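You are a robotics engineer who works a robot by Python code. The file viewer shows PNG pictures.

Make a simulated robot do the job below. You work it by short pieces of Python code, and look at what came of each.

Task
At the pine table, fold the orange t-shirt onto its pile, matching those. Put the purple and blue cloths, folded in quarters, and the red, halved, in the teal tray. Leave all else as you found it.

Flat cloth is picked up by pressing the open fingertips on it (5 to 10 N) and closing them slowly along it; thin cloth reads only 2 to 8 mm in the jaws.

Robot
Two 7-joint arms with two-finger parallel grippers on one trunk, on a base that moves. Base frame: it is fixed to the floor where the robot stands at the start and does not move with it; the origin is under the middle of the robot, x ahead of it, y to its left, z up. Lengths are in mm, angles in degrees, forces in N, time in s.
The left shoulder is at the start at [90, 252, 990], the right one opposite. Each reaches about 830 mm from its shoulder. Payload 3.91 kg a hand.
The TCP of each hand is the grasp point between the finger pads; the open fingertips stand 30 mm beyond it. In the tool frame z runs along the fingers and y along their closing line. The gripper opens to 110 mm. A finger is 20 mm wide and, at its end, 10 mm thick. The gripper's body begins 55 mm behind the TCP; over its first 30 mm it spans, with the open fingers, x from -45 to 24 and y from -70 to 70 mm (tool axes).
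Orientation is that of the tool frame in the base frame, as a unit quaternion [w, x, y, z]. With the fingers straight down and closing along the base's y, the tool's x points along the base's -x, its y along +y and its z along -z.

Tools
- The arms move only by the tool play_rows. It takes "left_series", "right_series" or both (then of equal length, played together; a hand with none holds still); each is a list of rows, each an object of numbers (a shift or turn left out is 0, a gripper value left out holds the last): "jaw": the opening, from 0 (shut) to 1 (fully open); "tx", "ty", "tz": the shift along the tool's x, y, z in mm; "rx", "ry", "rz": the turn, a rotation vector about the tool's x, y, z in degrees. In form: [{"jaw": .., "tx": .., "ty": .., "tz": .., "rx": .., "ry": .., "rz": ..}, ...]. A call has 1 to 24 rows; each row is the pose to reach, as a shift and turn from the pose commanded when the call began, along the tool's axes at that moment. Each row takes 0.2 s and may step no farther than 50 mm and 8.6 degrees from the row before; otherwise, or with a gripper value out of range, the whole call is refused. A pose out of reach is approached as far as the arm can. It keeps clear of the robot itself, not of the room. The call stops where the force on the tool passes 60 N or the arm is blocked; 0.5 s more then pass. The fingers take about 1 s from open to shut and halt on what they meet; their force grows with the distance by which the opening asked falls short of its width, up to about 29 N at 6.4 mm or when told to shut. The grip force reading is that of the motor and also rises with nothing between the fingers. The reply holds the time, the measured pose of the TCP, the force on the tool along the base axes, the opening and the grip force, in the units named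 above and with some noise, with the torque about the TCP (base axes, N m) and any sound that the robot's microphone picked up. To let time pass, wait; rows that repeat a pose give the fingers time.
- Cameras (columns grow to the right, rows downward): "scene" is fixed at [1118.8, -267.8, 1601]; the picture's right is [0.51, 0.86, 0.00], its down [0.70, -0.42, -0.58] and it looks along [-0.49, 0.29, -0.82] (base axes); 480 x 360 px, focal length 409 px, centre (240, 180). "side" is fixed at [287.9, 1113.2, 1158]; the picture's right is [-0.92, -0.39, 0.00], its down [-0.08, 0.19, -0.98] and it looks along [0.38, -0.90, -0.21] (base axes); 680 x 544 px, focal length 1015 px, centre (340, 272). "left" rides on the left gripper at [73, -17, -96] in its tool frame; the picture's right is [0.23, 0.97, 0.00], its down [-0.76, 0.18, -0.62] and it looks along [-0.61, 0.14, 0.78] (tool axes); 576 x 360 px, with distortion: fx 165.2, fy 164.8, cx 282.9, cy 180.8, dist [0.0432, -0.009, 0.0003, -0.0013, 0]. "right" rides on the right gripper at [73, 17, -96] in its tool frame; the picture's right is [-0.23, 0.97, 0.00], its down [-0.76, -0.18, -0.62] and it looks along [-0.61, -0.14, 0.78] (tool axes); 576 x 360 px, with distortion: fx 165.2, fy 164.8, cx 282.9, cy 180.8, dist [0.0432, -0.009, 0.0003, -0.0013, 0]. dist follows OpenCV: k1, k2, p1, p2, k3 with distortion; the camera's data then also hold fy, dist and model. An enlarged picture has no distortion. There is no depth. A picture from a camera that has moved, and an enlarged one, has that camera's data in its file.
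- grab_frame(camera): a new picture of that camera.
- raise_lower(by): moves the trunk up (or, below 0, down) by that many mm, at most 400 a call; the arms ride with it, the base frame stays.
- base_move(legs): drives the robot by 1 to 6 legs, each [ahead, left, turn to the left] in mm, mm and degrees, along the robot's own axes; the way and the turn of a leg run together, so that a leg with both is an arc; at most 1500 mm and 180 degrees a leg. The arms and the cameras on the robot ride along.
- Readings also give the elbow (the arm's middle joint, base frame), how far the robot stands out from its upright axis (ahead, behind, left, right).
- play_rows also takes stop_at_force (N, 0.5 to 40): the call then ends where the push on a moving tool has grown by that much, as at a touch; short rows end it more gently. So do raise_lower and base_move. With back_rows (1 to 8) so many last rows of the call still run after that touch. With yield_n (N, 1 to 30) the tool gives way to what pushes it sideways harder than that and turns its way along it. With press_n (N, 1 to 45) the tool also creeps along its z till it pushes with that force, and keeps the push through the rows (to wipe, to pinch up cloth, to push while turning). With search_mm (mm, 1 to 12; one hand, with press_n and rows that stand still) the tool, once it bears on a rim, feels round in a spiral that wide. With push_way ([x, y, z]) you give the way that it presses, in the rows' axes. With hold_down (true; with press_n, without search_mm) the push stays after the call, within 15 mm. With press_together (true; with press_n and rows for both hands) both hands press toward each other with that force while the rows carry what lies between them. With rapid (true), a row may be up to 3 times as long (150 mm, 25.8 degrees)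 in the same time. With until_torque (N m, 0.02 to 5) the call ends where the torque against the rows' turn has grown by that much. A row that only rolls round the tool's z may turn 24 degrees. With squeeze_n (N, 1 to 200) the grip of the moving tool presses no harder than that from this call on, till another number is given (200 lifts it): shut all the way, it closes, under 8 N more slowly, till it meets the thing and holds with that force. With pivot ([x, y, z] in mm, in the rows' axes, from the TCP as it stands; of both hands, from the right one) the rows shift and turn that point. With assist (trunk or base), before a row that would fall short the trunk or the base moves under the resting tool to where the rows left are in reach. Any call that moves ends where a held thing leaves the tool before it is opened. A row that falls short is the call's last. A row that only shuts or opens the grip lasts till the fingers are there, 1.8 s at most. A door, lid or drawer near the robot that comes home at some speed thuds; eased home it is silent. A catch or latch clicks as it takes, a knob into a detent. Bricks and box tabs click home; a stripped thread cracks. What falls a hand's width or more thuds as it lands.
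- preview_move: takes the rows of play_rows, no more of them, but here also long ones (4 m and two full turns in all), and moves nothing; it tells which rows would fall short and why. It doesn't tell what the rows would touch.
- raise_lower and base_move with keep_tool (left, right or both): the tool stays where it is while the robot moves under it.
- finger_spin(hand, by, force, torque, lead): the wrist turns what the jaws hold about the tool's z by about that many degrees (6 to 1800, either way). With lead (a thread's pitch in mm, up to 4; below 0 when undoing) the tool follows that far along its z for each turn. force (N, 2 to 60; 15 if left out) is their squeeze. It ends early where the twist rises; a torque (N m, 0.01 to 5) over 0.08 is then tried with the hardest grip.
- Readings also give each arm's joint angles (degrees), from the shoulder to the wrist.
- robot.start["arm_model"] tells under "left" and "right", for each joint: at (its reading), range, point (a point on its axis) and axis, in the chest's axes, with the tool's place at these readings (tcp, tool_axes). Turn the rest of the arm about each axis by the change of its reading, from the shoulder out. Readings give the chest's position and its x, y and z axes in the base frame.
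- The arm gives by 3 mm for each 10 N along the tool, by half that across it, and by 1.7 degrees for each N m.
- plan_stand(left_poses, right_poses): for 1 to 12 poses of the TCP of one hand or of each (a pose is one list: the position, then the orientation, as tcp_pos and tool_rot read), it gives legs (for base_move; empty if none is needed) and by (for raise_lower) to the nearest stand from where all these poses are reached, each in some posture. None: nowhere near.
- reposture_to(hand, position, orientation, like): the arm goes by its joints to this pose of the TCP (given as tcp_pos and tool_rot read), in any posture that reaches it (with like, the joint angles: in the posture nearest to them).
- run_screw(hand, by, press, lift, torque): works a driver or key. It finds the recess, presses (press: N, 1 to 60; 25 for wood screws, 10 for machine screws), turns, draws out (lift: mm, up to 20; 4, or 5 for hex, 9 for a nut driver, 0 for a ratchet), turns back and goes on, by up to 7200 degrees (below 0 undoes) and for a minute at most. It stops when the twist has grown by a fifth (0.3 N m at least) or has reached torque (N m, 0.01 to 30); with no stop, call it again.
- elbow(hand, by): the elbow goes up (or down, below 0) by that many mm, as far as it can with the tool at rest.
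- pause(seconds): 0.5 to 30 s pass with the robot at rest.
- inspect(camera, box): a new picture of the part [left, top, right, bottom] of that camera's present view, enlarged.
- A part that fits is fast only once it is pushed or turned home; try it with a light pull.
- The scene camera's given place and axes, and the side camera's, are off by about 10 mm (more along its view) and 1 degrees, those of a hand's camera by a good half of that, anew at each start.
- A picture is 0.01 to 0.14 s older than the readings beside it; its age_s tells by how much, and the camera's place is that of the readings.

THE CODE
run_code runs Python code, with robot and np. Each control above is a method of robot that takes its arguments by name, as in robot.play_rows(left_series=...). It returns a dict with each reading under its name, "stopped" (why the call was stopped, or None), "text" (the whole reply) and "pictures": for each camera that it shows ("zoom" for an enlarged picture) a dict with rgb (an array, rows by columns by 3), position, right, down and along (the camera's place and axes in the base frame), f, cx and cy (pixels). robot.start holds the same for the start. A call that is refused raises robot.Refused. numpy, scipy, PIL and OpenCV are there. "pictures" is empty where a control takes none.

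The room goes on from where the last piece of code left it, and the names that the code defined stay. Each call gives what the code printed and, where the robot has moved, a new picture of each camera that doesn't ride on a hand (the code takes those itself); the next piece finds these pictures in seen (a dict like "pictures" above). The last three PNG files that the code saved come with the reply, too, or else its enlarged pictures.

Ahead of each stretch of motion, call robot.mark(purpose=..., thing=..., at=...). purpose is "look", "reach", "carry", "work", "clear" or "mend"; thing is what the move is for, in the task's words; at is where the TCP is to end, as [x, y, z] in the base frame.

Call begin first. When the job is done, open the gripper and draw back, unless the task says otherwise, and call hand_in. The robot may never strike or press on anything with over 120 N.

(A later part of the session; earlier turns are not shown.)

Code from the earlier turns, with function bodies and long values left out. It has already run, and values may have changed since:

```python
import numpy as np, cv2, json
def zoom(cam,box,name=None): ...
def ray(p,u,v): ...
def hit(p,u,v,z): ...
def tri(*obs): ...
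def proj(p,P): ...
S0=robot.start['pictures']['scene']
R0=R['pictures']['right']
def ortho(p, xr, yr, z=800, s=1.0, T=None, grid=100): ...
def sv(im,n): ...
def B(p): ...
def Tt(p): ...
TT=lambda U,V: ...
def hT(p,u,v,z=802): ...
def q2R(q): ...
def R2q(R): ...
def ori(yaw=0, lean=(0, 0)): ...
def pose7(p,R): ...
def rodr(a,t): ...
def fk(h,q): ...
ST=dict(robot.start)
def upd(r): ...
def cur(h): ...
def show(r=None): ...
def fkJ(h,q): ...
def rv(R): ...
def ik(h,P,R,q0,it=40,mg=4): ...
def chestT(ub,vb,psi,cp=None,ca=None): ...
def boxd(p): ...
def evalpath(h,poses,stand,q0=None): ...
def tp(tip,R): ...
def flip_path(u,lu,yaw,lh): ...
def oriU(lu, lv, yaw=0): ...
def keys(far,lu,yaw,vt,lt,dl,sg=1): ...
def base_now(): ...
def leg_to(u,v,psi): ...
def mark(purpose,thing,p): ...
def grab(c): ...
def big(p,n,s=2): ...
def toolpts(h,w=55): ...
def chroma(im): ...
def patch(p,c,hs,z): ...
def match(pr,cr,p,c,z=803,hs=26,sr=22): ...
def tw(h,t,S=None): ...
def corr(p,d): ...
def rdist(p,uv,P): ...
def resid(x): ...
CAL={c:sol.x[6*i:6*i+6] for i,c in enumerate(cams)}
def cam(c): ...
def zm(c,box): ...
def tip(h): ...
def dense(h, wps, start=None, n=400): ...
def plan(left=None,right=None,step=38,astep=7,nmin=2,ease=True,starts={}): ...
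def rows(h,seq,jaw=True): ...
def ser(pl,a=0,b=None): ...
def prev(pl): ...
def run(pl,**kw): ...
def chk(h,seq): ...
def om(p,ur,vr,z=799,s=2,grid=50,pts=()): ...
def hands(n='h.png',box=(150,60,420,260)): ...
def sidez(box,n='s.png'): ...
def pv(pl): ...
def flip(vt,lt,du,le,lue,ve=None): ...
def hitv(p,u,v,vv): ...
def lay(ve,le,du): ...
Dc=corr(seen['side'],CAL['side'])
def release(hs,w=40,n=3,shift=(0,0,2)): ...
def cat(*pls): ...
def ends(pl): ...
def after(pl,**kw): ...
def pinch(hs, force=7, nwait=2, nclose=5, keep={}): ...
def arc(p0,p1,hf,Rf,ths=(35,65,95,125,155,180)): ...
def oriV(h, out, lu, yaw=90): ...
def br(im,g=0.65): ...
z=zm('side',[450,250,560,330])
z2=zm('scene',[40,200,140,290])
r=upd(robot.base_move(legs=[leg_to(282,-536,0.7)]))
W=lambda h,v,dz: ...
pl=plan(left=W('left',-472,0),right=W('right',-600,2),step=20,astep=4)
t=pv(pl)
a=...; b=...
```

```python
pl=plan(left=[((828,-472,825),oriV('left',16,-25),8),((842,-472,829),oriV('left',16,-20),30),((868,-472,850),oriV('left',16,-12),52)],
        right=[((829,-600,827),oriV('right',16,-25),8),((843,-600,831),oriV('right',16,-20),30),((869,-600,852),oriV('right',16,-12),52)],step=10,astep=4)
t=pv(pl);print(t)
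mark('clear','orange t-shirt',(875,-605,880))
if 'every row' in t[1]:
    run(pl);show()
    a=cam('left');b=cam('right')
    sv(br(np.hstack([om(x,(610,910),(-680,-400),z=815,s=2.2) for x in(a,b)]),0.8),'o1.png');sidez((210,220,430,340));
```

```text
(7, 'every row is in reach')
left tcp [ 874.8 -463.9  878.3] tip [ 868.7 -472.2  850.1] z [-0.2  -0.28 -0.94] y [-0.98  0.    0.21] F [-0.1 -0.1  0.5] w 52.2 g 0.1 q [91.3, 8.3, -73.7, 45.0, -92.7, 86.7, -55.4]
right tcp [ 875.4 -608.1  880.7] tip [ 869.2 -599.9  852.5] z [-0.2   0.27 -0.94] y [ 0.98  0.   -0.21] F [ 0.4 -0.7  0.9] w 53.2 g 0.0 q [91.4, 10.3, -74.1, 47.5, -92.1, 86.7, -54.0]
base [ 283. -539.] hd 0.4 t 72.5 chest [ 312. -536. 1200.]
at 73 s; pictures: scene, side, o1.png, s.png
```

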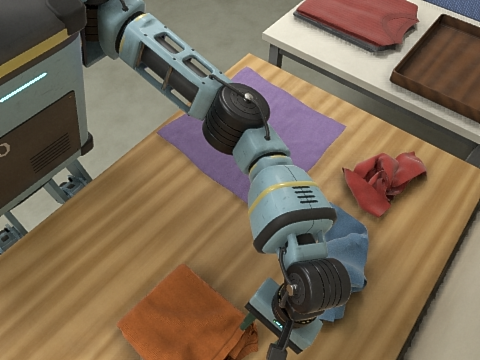

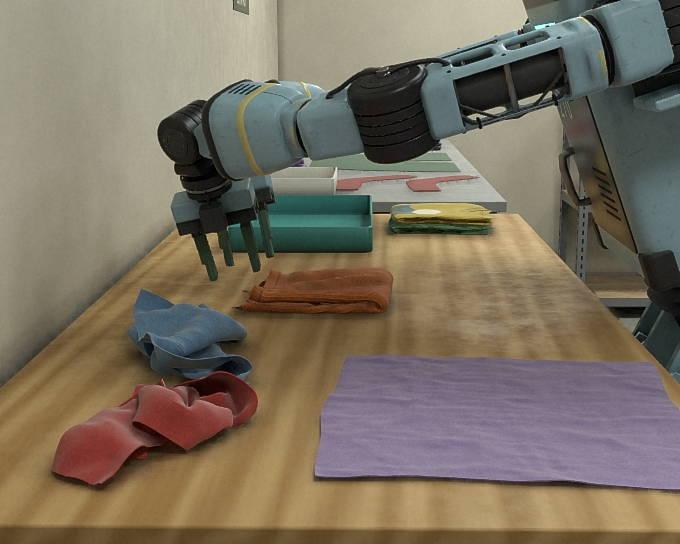

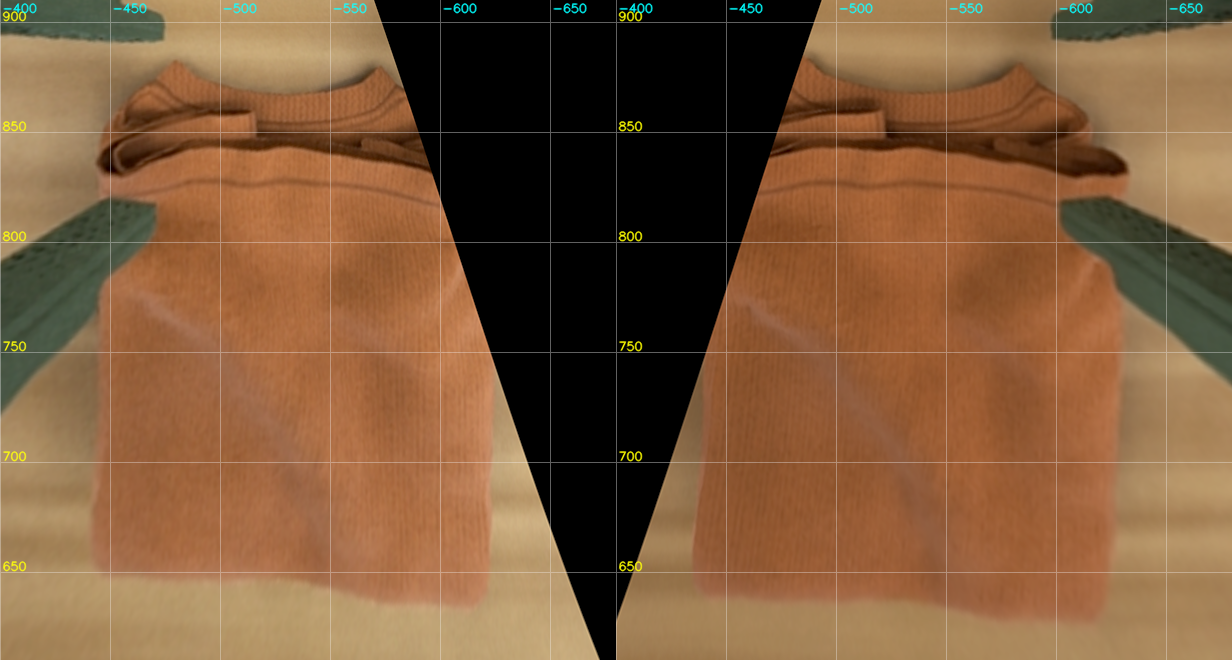

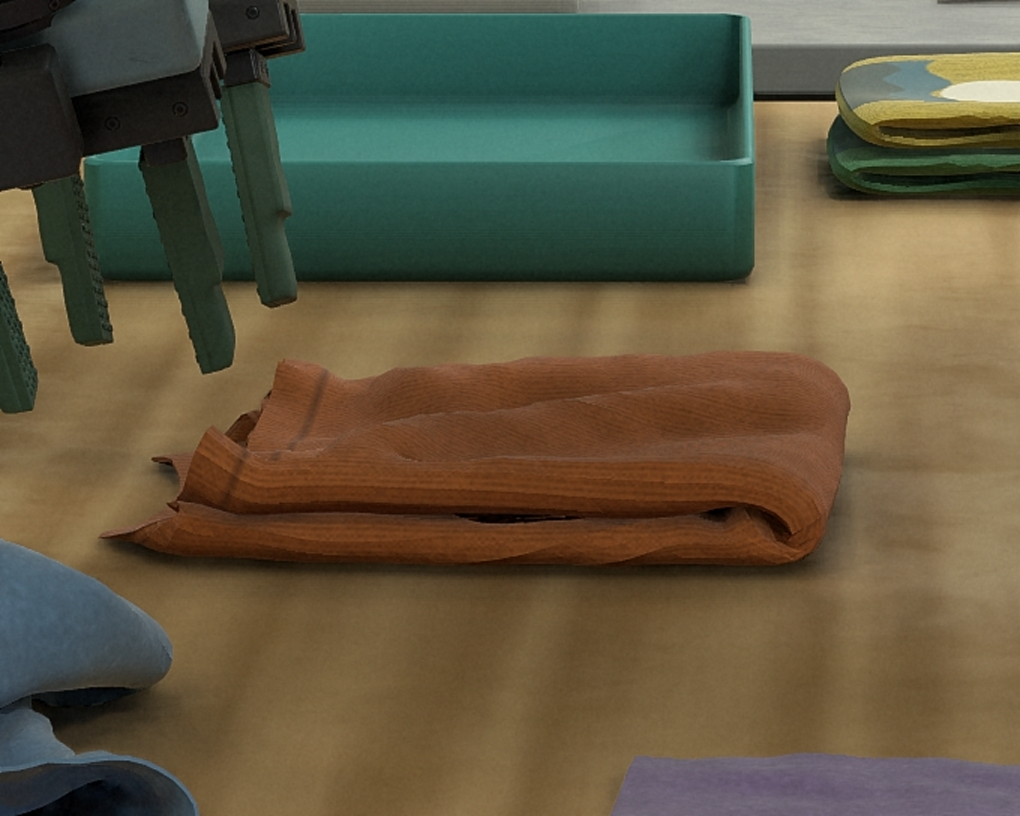

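```python
pl=plan(left=[((858,-472,838),oriV('left',16,-15),78),((853,-472,819),oriV('left',16,-16),80)],right=[((858,-597,840),oriV('right',16,-15),78),((853,-597,822),oriV('right',16,-16),80)],step=20)
t=pv(pl);print(t)
mark('reach','orange t-shirt',(861,-605,845))
run(pl)
def touch(hs,f=5,n=3):
    r=upd(robot.play_rows(**{h+'_series':[{'tz':0}]*n for h in hs},press_n=f));show(r);return r
touch(['left','right'])
a,b=hands(box=(150,60,420,230));sidez((170,240,330,340));
```

```text
(4, 'every row is in reach')
left tcp [ 859.6 -464.8  842. ] tip [ 851.8 -473.2  814.3] z [-0.26 -0.28 -0.92] y [-0.96 -0.    0.27] F [-0.  -0.1  0.5] w 79.8 g 0.0 q [88.3, 6.8, -74.3, 41.5, -92.0, 86.1, -56.9]
right tcp [ 860.8 -605.4  850.1] tip [ 853.1 -597.2  822.3] z [-0.26  0.27 -0.93] y [ 0.96 -0.01 -0.27] F [ 0.4 -2.8  4.3] w 78.8 g 0.0 q [88.8, 9.1, -74.7, 45.0, -91.5, 86.3, -54.5]
base [ 283. -539.] hd 0.4 t 74.6 chest [ 312. -536. 1200.]
at 75 s; pictures: scene, side, h.png, s.png
```

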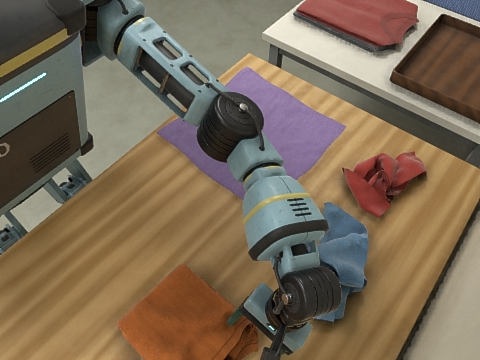

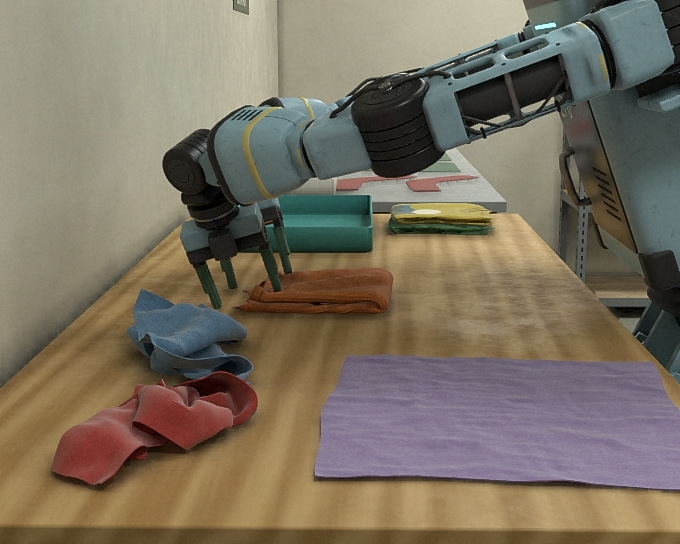

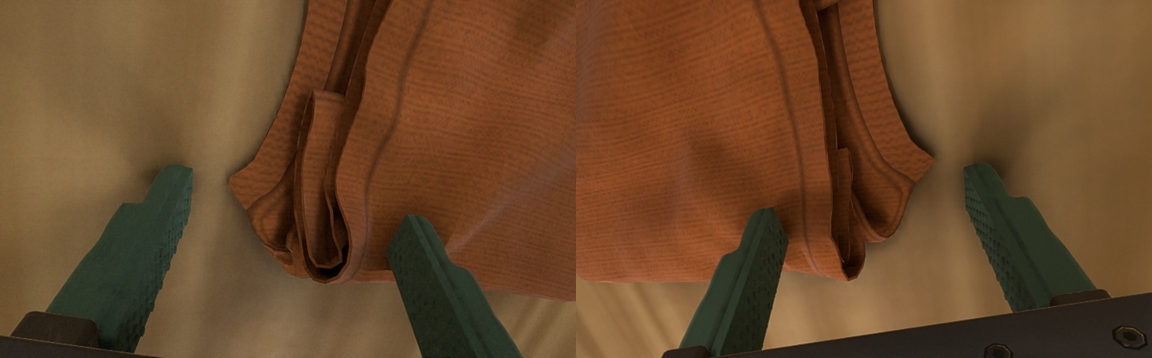

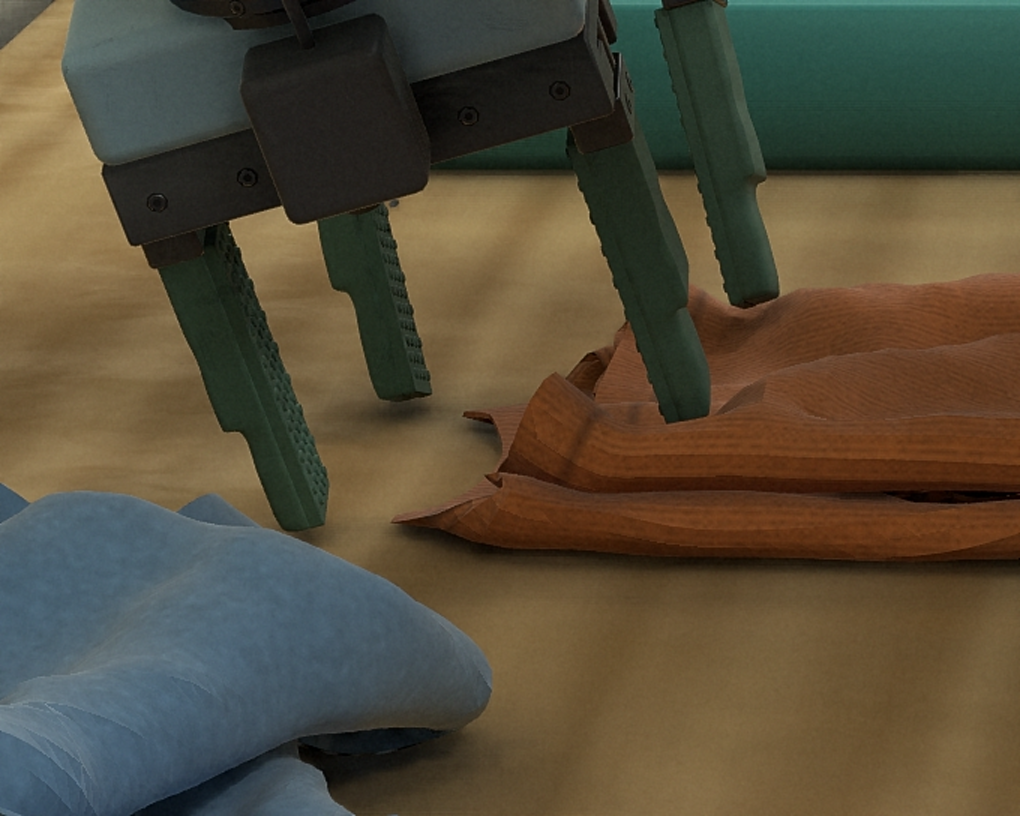

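```python
touch(['left'],4,2)
def scoop(h,inward,hin,n=7,wend=0):
    # outer tip slides on the table toward the still inner tip; inward: unit vector; hin: least height of the inner tip
    p,R=cur(h);w0=ST[h+'_grip_width'];inward=np.array(inward,float);y=R[:,1]*np.sign(R[:,1]@inward)
    t=p+30*R[:,2];inner=t+y*w0/2;z0=(t-y*w0/2)[2];o=[]
    for i in range(n):
        w=w0+(12-w0)*(i+1)/n
        inn=inner.copy();inn[2]=z0+max(hin,w*y[2]);o.append((inn-y*w/2-30*R[:,2],R,w))
    o+=[(o[-1][0]+y*2,R,wend)]*3
    return o
pl={h:scoop(h,(-1,0,0),13) for h in('left','right')}
print([x[0].round() for x in pl['left']])
run(pl);show()
a,b=hands(box=(200,70,380,200));sidez((200,240,360,340));
```

```text
left tcp [ 858.8 -465.3  840.1] tip [ 851.  -473.7  812.4] z [-0.26 -0.28 -0.92] y [-0.96 -0.01  0.27] F [0.4 0.3 1.8] w 80.0 g 0.6 q [88.1, 6.8, -74.4, 41.6, -92.1, 85.8, -56.8]
right tcp [ 860.7 -605.4  850.1] tip [ 853.  -597.2  822.3] z [-0.26  0.27 -0.93] y [ 0.96 -0.01 -0.27] F [ 0.5 -2.6  4. ] w 78.8 g 0.1 q [88.7, 9.1, -74.7, 45.1, -91.5, 86.3, -54.5]
base [ 283. -539.] hd 0.4 t 75.2 chest [ 312. -536. 1200.]
[array([ 854., -465.,  839.]), array([ 849., -465.,  837.]), array([ 845., -465.,  836.]), array([ 840., -465.,  837.]), array([ 835., -465.,  838.]), array([ 831., -466.,  839.]), array([ 826., -466.,  841.]), array([ 824., -466.,  841.]), array([ 824., -466.,  841.]), array([ 824., -466.,  841.])]
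left tcp [ 823.8 -465.8  841.1] tip [ 816.2 -474.1  813.3] z [-0.25 -0.28 -0.93] y [-0.96 -0.    0.27] F [-0.1 -0.5  1.8] w 7.4 g 19.5 q [85.3, 14.2, -74.9, 59.1, -92.9, 85.0, -47.4]
right tcp [ 826.3 -605.2  851.2] tip [ 818.5 -596.7  823.5] z [-0.26  0.28 -0.92] y [ 0.96  0.   -0.27] F [ 0.9 -0.2  2.5] w 6.6 g 15.2 q [86.1, 15.8, -74.8, 60.7, -91.7, 85.5, -46.4]
base [ 283. -539.] hd 0.4 t 77.2 chest [ 312. -536. 1200.]
at 78 s; pictures: scene, side, h.png, s.png
```

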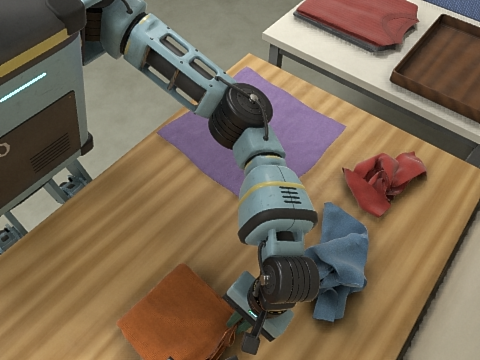

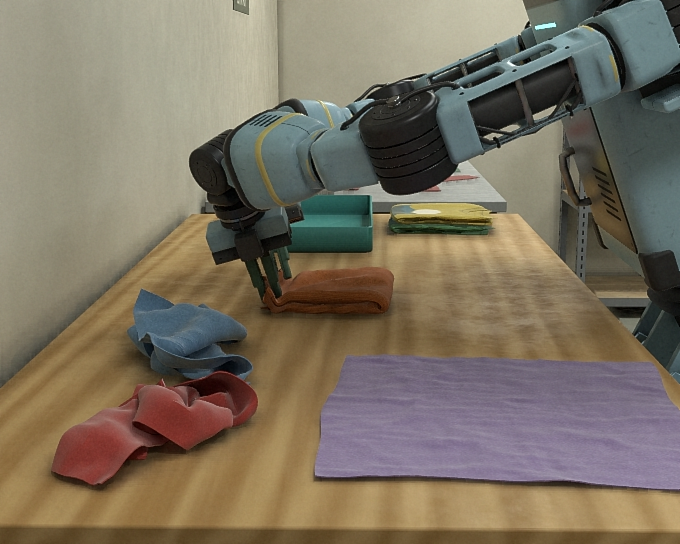

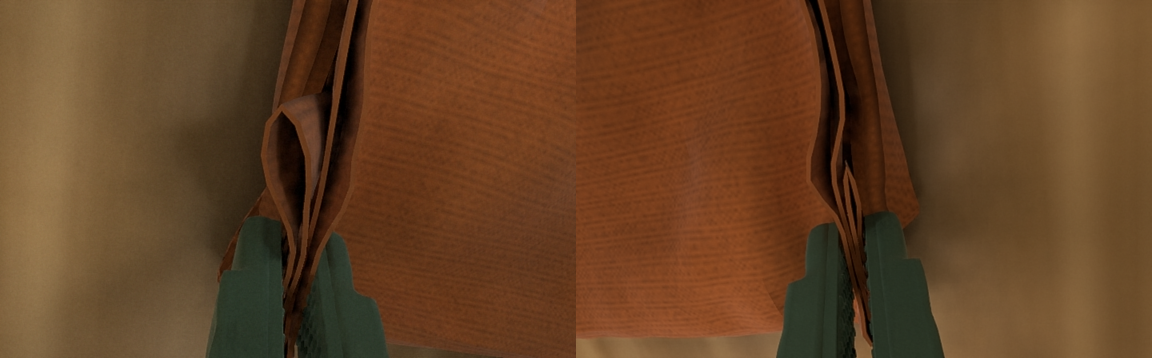

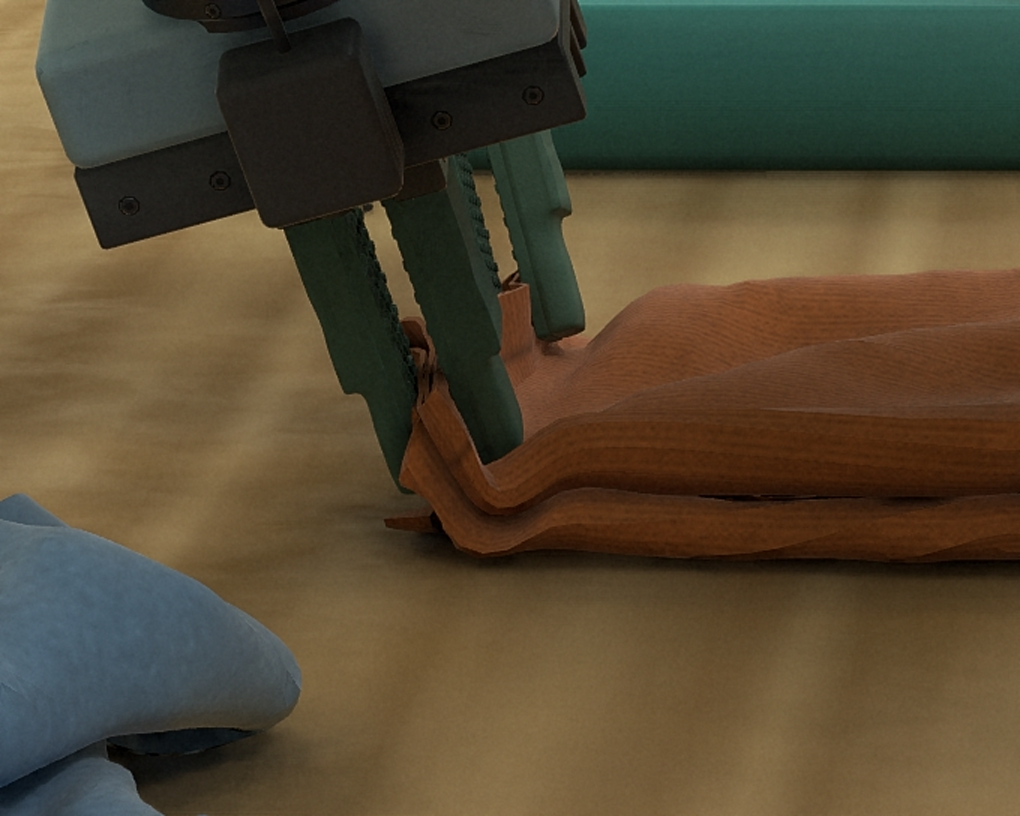

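```python
W=lambda h,v,dz,du:[((800+du,v,870+dz),oriV(h,16,-12)),((745+du,v,975+dz),oriV(h,16,0)),((700+du,v,1072+dz),oriV(h,16,10))]
pl=plan(left=W('left',-474,0,0),right=W('right',-597,8,2),step=24,astep=4)
t=pv(pl);print(t)
mark('carry','orange t-shirt',(697,-605,1108))
if 'every row' in t[1]:
    run(pl);show()
    a,b=hands(box=(130,0,440,220));sidez((230,70,480,320));
```

```text
(14, 'every row is in reach')
left tcp [ 697.4 -466.3 1099.9] tip [ 702.2 -474.6 1071.5] z [ 0.16 -0.28 -0.95] y [-0.99 -0.   -0.17] F [-0.1 -0.1 -0.3] w 7.0 g 17.9 q [102.6, 31.5, -64.6, 120.0, -93.8, 94.9, -5.7]
right tcp [ 697.1 -602.7 1107.6] tip [ 702.  -594.8 1079.1] z [ 0.17  0.26 -0.95] y [ 0.99 -0.    0.17] F [ 0.  -0.8 -0.2] w 6.2 g 14.6 q [104.1, 31.6, -64.8, 120.2, -93.0, 95.9, -4.2]
base [ 283. -539.] hd 0.4 t 81.5 chest [ 312. -536. 1200.]
at 82 s; pictures: scene, side, h.png, s.png
```

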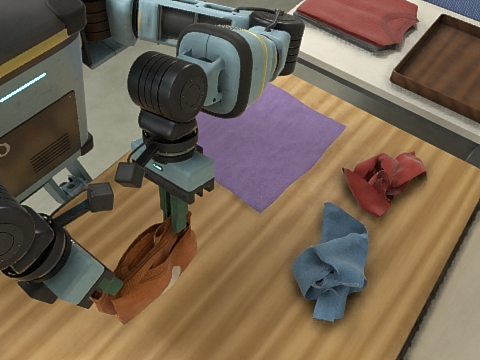

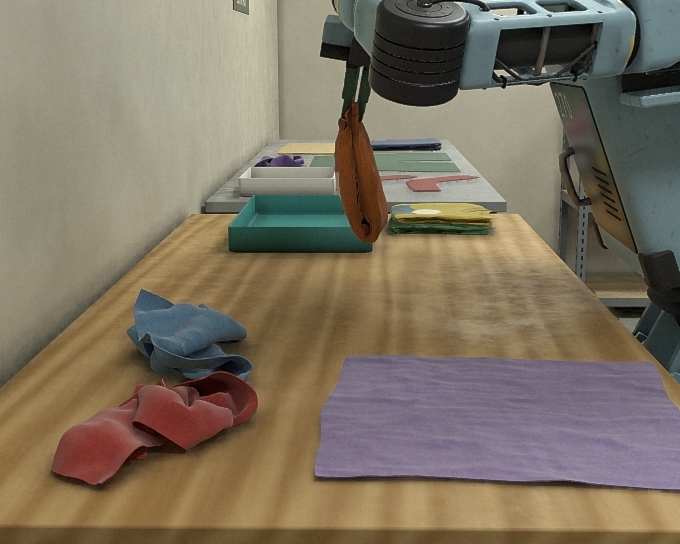

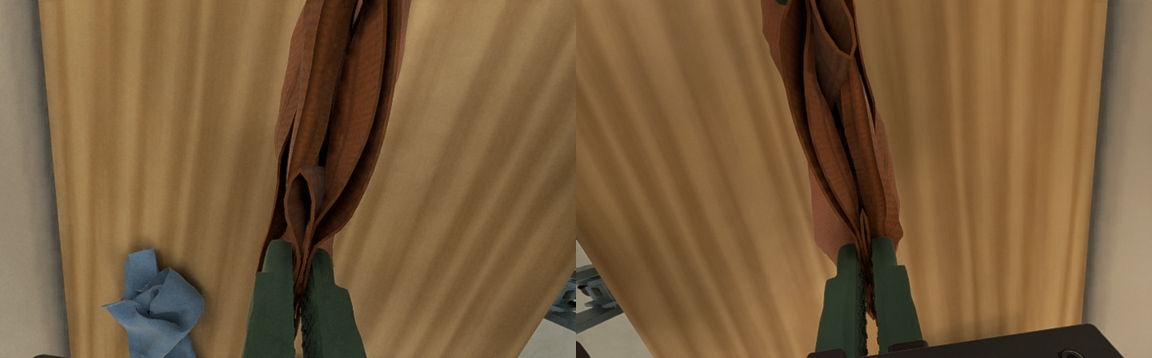

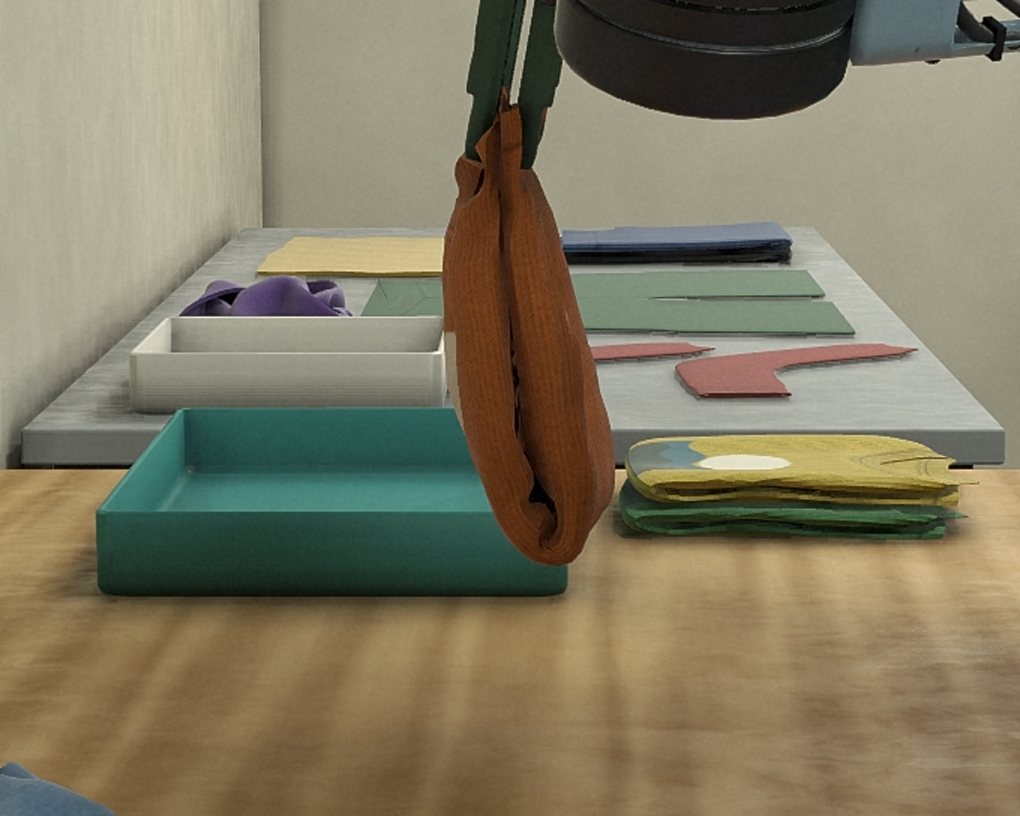

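```python
R0c=corr(R0,CAL['right']);S0c=corr(S0,CAL['scene'])
print('legs',hT(R0c,178.5,170,0),hT(R0c,158,185,0),hT(R0c,364,22,0),'shelf',hT(Dc,575,305,0))
for (a,b) in[((103,70),(151,55)),((114,110),(164,85)),((125,145),(174,108))]:
    best=min(np.arange(0,900,5),key=lambda z:abs(hit(S0c,*a,z)[1]+hit(S0c,*b,z)[1]));print(hit(S0c,*a,best).round(),hit(S0c,*b,best).round())
Rl=lambda h,lu:oriV(h,16,lu)
for ue,lu in((455,25),(455,35)):
    r=robot.plan_stand(left_poses=[pose7(tp((630,-1123,1040),Rl('left',15))[0],Rl('left',15)),pose7(tp((ue,-1123,865),Rl('left',lu))[0],Rl('left',lu))],
       right_poses=[pose7(tp((630,-1246,1040),Rl('right',15))[0],Rl('right',15)),pose7(tp((ue,-1246,865),Rl('right',lu))[0],Rl('right',lu))]);print(r['text'])
for ub in(60,90,120,150):
    a=evalpath('left',[tp((640,-1123,1075),Rl('left',10)),tp((560,-1123,970),Rl('left',25)),tp((455,-1123,865),Rl('left',35)),tp((420,-1123,920),Rl('left',25))],(ub,-1185,0),q0=ST['left_joint angles'])
    print(ub,[(round(x[1]),round(x[2])) for x in a],a[2][0].round(),a[2][3][0].round())
```

```text
legs [  377. -1345.     0.] [  377. -1628.     0.] [357. 169.   0.] shelf [ -250. -3671.     0.]
[-105.  -90.  645.] [-99.  89. 645.]
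[ -33. -108.  520.] [-66. 107. 520.]
[  51. -122.  415.] [-36. 122. 415.]
legs: [[-75.0, -300.0, 0.0], [0.0, 0.0, -30.0]]
by: -100.0
legs: [[-150.0, -450.0, 0.0], [0.0, 0.0, -15.0]]
by: 0.0
60 [(0, 239), (0, 199), (0, 122), (5, 98)] [  76.   38.  -90.  135. -160.   81.    2.] [ 340. -754. 1034.]
90 [(0, 224), (0, 178), (0, 94), (25, 89)] [  99.   32. -116.  139. -160.   78.   26.] [ 424. -779. 1120.]
120 [(0, 209), (0, 150), (14, 77), (44, 77)] [ 106.   24. -125.  140. -160.   79.   38.] [ 478. -819. 1147.]
150 [(0, 195), (0, 122), (32, 59), (61, 55)] [ 101.   20. -124.  140. -160.   86.   40.] [ 511. -843. 1123.]
at 84 s; pictures: scene, side
```

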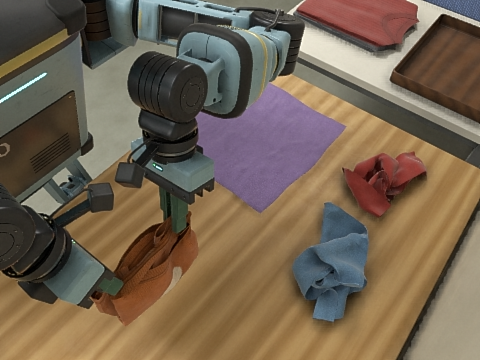

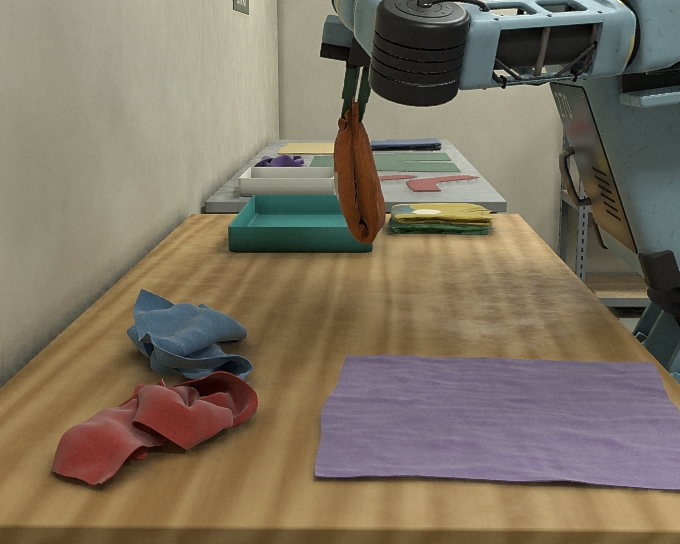

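```python
mark('carry','orange t-shirt',(490,-1245,1108))
r=upd(robot.base_move(legs=[leg_to(75,-1183,0)]));show(r)
a=cam('left');b=cam('right');sv(np.hstack([a['rgb'],b['rgb']]),'h.png')
sv(np.hstack([om(x,(370,720),(-1340,-1020),z=842,s=2) for x in(a,b)]),'o1.png');zs=sidez((330,70,560,260));
```

```text
left tcp [  484.4 -1120.5  1099.9] tip [  489.  -1128.9  1071.5] z [ 0.15 -0.28 -0.95] y [-0.99  0.02 -0.17] F [-0.1 -0.5  0.1] w 7.0 g 18.1 q [102.5, 31.5, -64.6, 120.0, -93.8, 94.9, -5.8]
right tcp [  481.6 -1257.3  1107.7] tip [  486.7 -1249.5  1079.2] z [ 0.17  0.26 -0.95] y [ 0.99 -0.03  0.17] F [-0.6 -0.4  0.1] w 6.2 g 14.4 q [104.0, 31.6, -64.8, 120.1, -92.9, 95.9, -4.4]
base [   66. -1182.] hd -0.7 t 90.1 chest [   97. -1182.  1200.]
at 91 s; pictures: scene, side, h.png, o1.png, s.png
```

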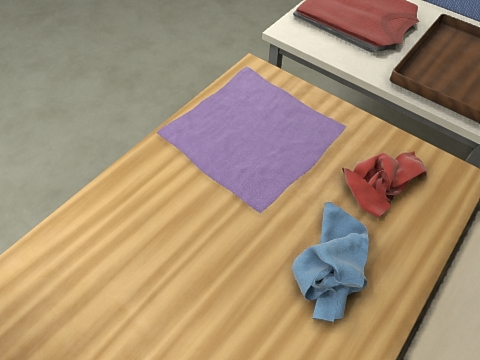

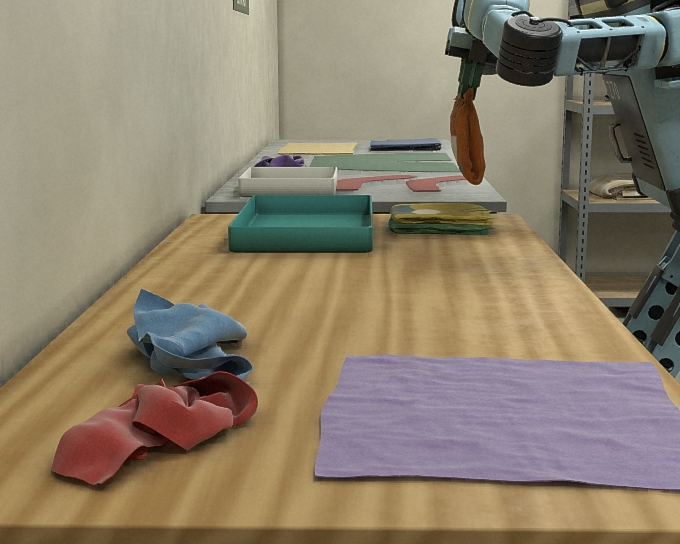

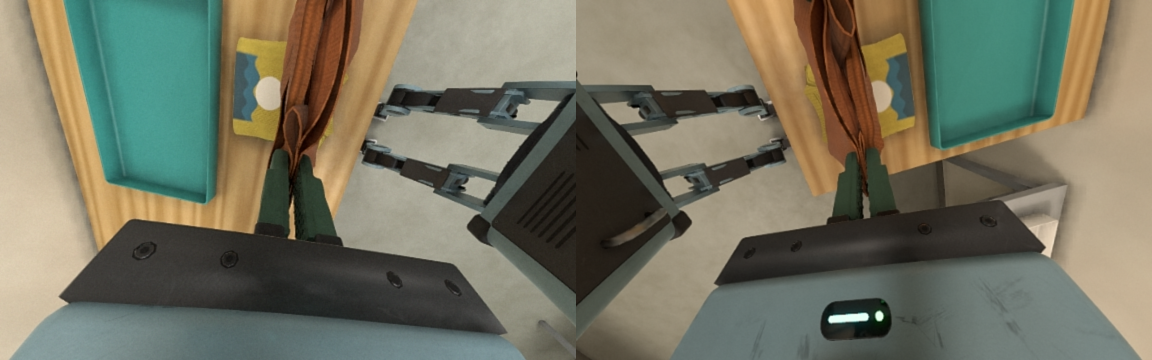

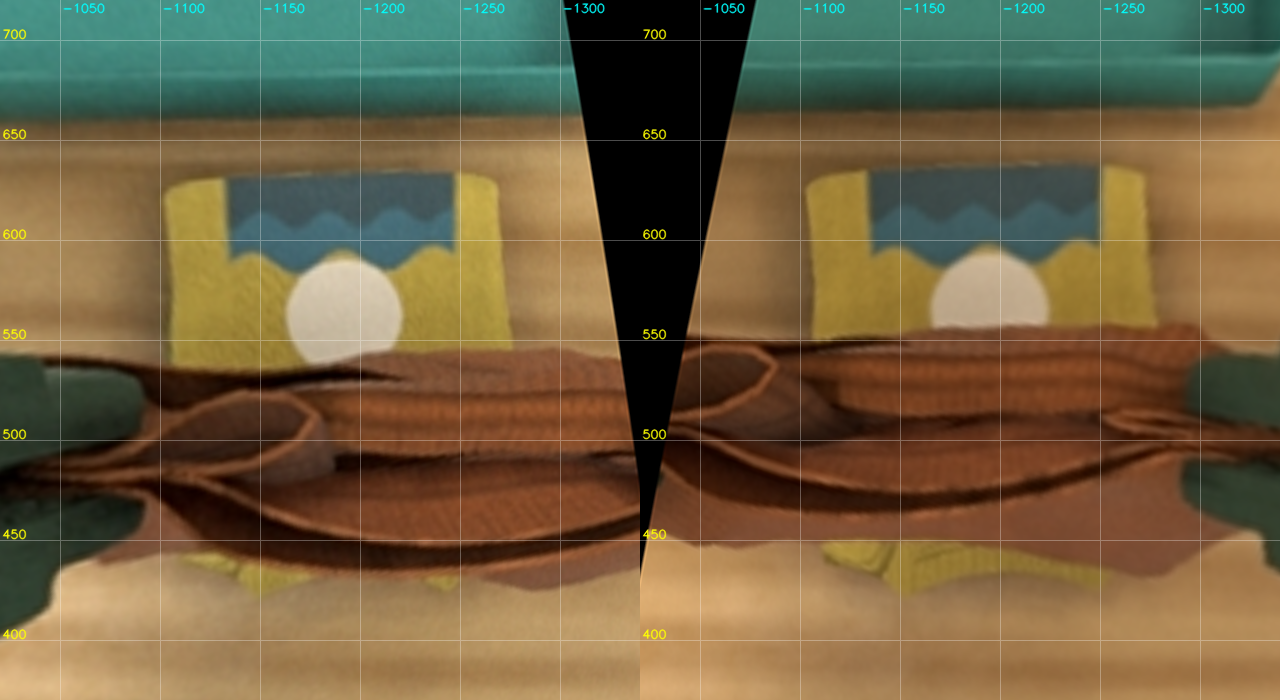

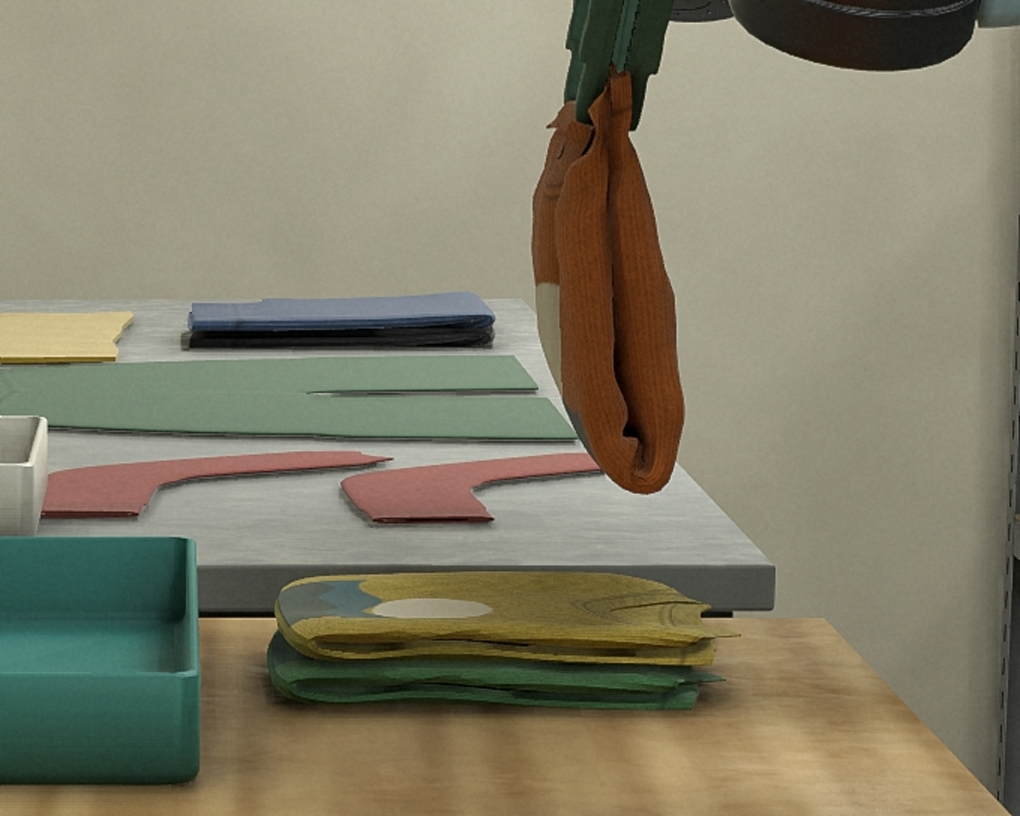

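```python
def layp(le):
    W=lambda h,v,dz,du:[((580+du,v,1072+dz),oriV(h,16,8)),((640+du,v,1040+dz),oriV(h,16,8)),((590+du,v,1010+dz),oriV(h,16,18)),((515+du,v,955+dz),oriV(h,16,le*.72)),((470+du,v,895+dz),oriV(h,16,le*.93)),((458+du,v,866+dz),oriV(h,16,le))]
    return plan(left=W('left',-1129,0,0),right=W('right',-1251,7,4),step=22,astep=4)
for le in(50,44,38,32):
    pl=layp(le);t=pv(pl);print(le,t)
    if 'every row' in t[1]:break
mark('carry','orange t-shirt',(440,-1259,895))
if 'every row' in t[1]:
    run(pl);show()
    a=cam('left');b=cam('right');sv(np.hstack([a['rgb'],b['rgb']]),'h.png')
    sv(np.hstack([om(x,(370,720),(-1340,-1020),z=868,s=2) for x in(a,b)]),'o1.png');zs=sidez((360,150,540,260));
```

```text
50 (22, 'left hand would fall short: row 20, 21, 22 (row 20: joint 5 at its end (1 is at the shoulder); short by 8.0 mm and 1.0 degrees; another posture of the arm reaches the last pose; with assist the robot looks for a place from which t')
44 (22, 'left hand would fall short: row 21, 22 (row 21: joint 5 at its end (1 is at the shoulder); short by 7.0 mm and 1.0 degrees; another posture of the arm reaches the last pose; with assist the robot looks for a place from which the r')
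38 (22, 'every row is in reach')
left tcp [  440.5 -1119.6   888.7] tip [  458.3 -1127.9   866. ] z [ 0.59 -0.28 -0.76] y [-0.79 -0.   -0.62] F [-0.2 -0.6  1.1] w 7.0 g 18.8 q [86.5, 35.1, -103.2, 136.1, -164.0, 80.8, 14.5]
right tcp [  443.8 -1259.1   896. ] tip [  461.6 -1250.9   873.3] z [ 0.59  0.27 -0.76] y [0.79 0.   0.62] F [-0.2 -0.   0.1] w 6.2 g 14.3 q [76.3, 38.3, -90.8, 136.7, -163.3, 81.5, 2.3]
base [   66. -1182.] hd -0.7 t 96.2 chest [   98. -1181.  1199.]
at 97 s; pictures: scene, side, h.png, o1.png, s.png
```

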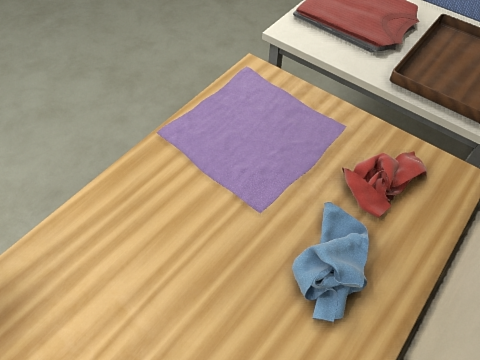

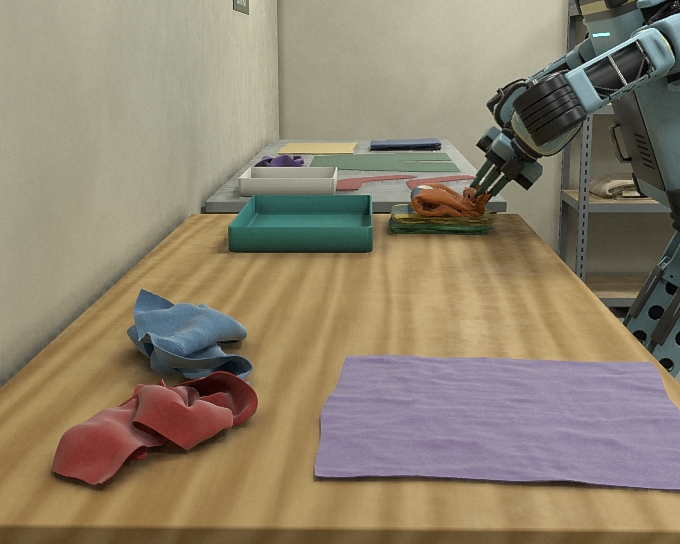

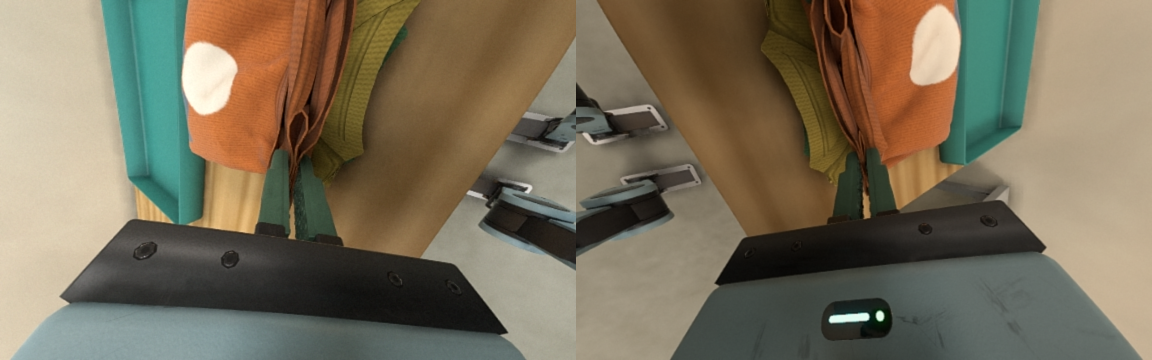

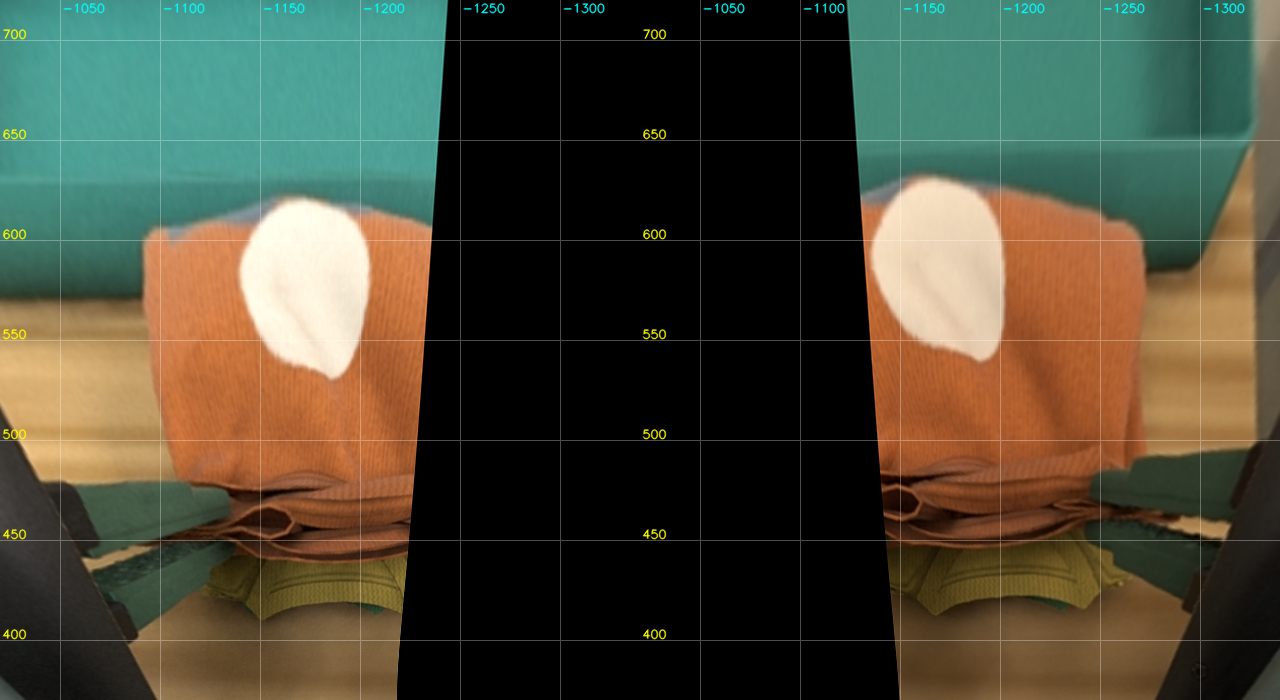

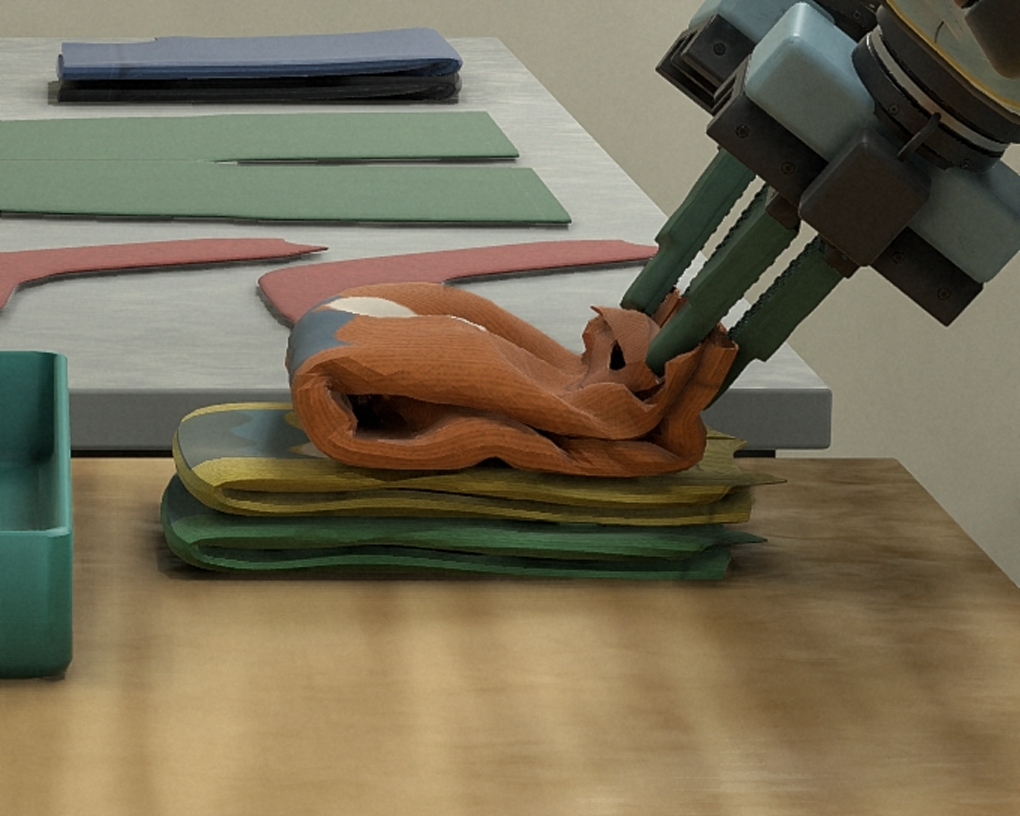

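```python
W=lambda h,v,dz,du:[((490+du,v,935+dz),oriV(h,16,32)),((565+du,v,1020+dz),oriV(h,16,22)),((640+du,v,1060+dz),oriV(h,16,18)),((672+du,v,1056+dz),oriV(h,16,18))]
pl=plan(left=W('left',-1134,0,0),right=W('right',-1256,7,4),step=22,astep=4)
t=pv(pl);print(t)
mark('mend','orange t-shirt',(667,-1264,1090))
if 'every row' in t[1]:
    run(pl);show()
    zs=sidez((310,70,510,260));print(hitv(zs,340,272,-1110))
```

```text
(16, 'every row is in reach')
left tcp [  663.  -1126.5  1083.8] tip [  671.9 -1134.6  1056.3] z [ 0.3  -0.27 -0.92] y [-0.95  0.   -0.31] F [-0.5 -0.4 -0.1] w 7.0 g 18.8 q [110.0, 24.2, -78.3, 85.2, -99.2, 79.0, -31.1]
right tcp [  667.7 -1264.3  1090. ] tip [  676.6 -1255.9  1062.6] z [ 0.3   0.28 -0.91] y [0.95 0.   0.31] F [-0.3 -0.1  0.1] w 6.2 g 14.9 q [104.4, 23.9, -68.4, 83.8, -103.3, 84.7, -36.6]
base [   66. -1182.] hd -0.7 t 103.1 chest [   97. -1181.  1201.]
[  600. -1110.   932.]
at 103 s; pictures: scene, side, s.png
```

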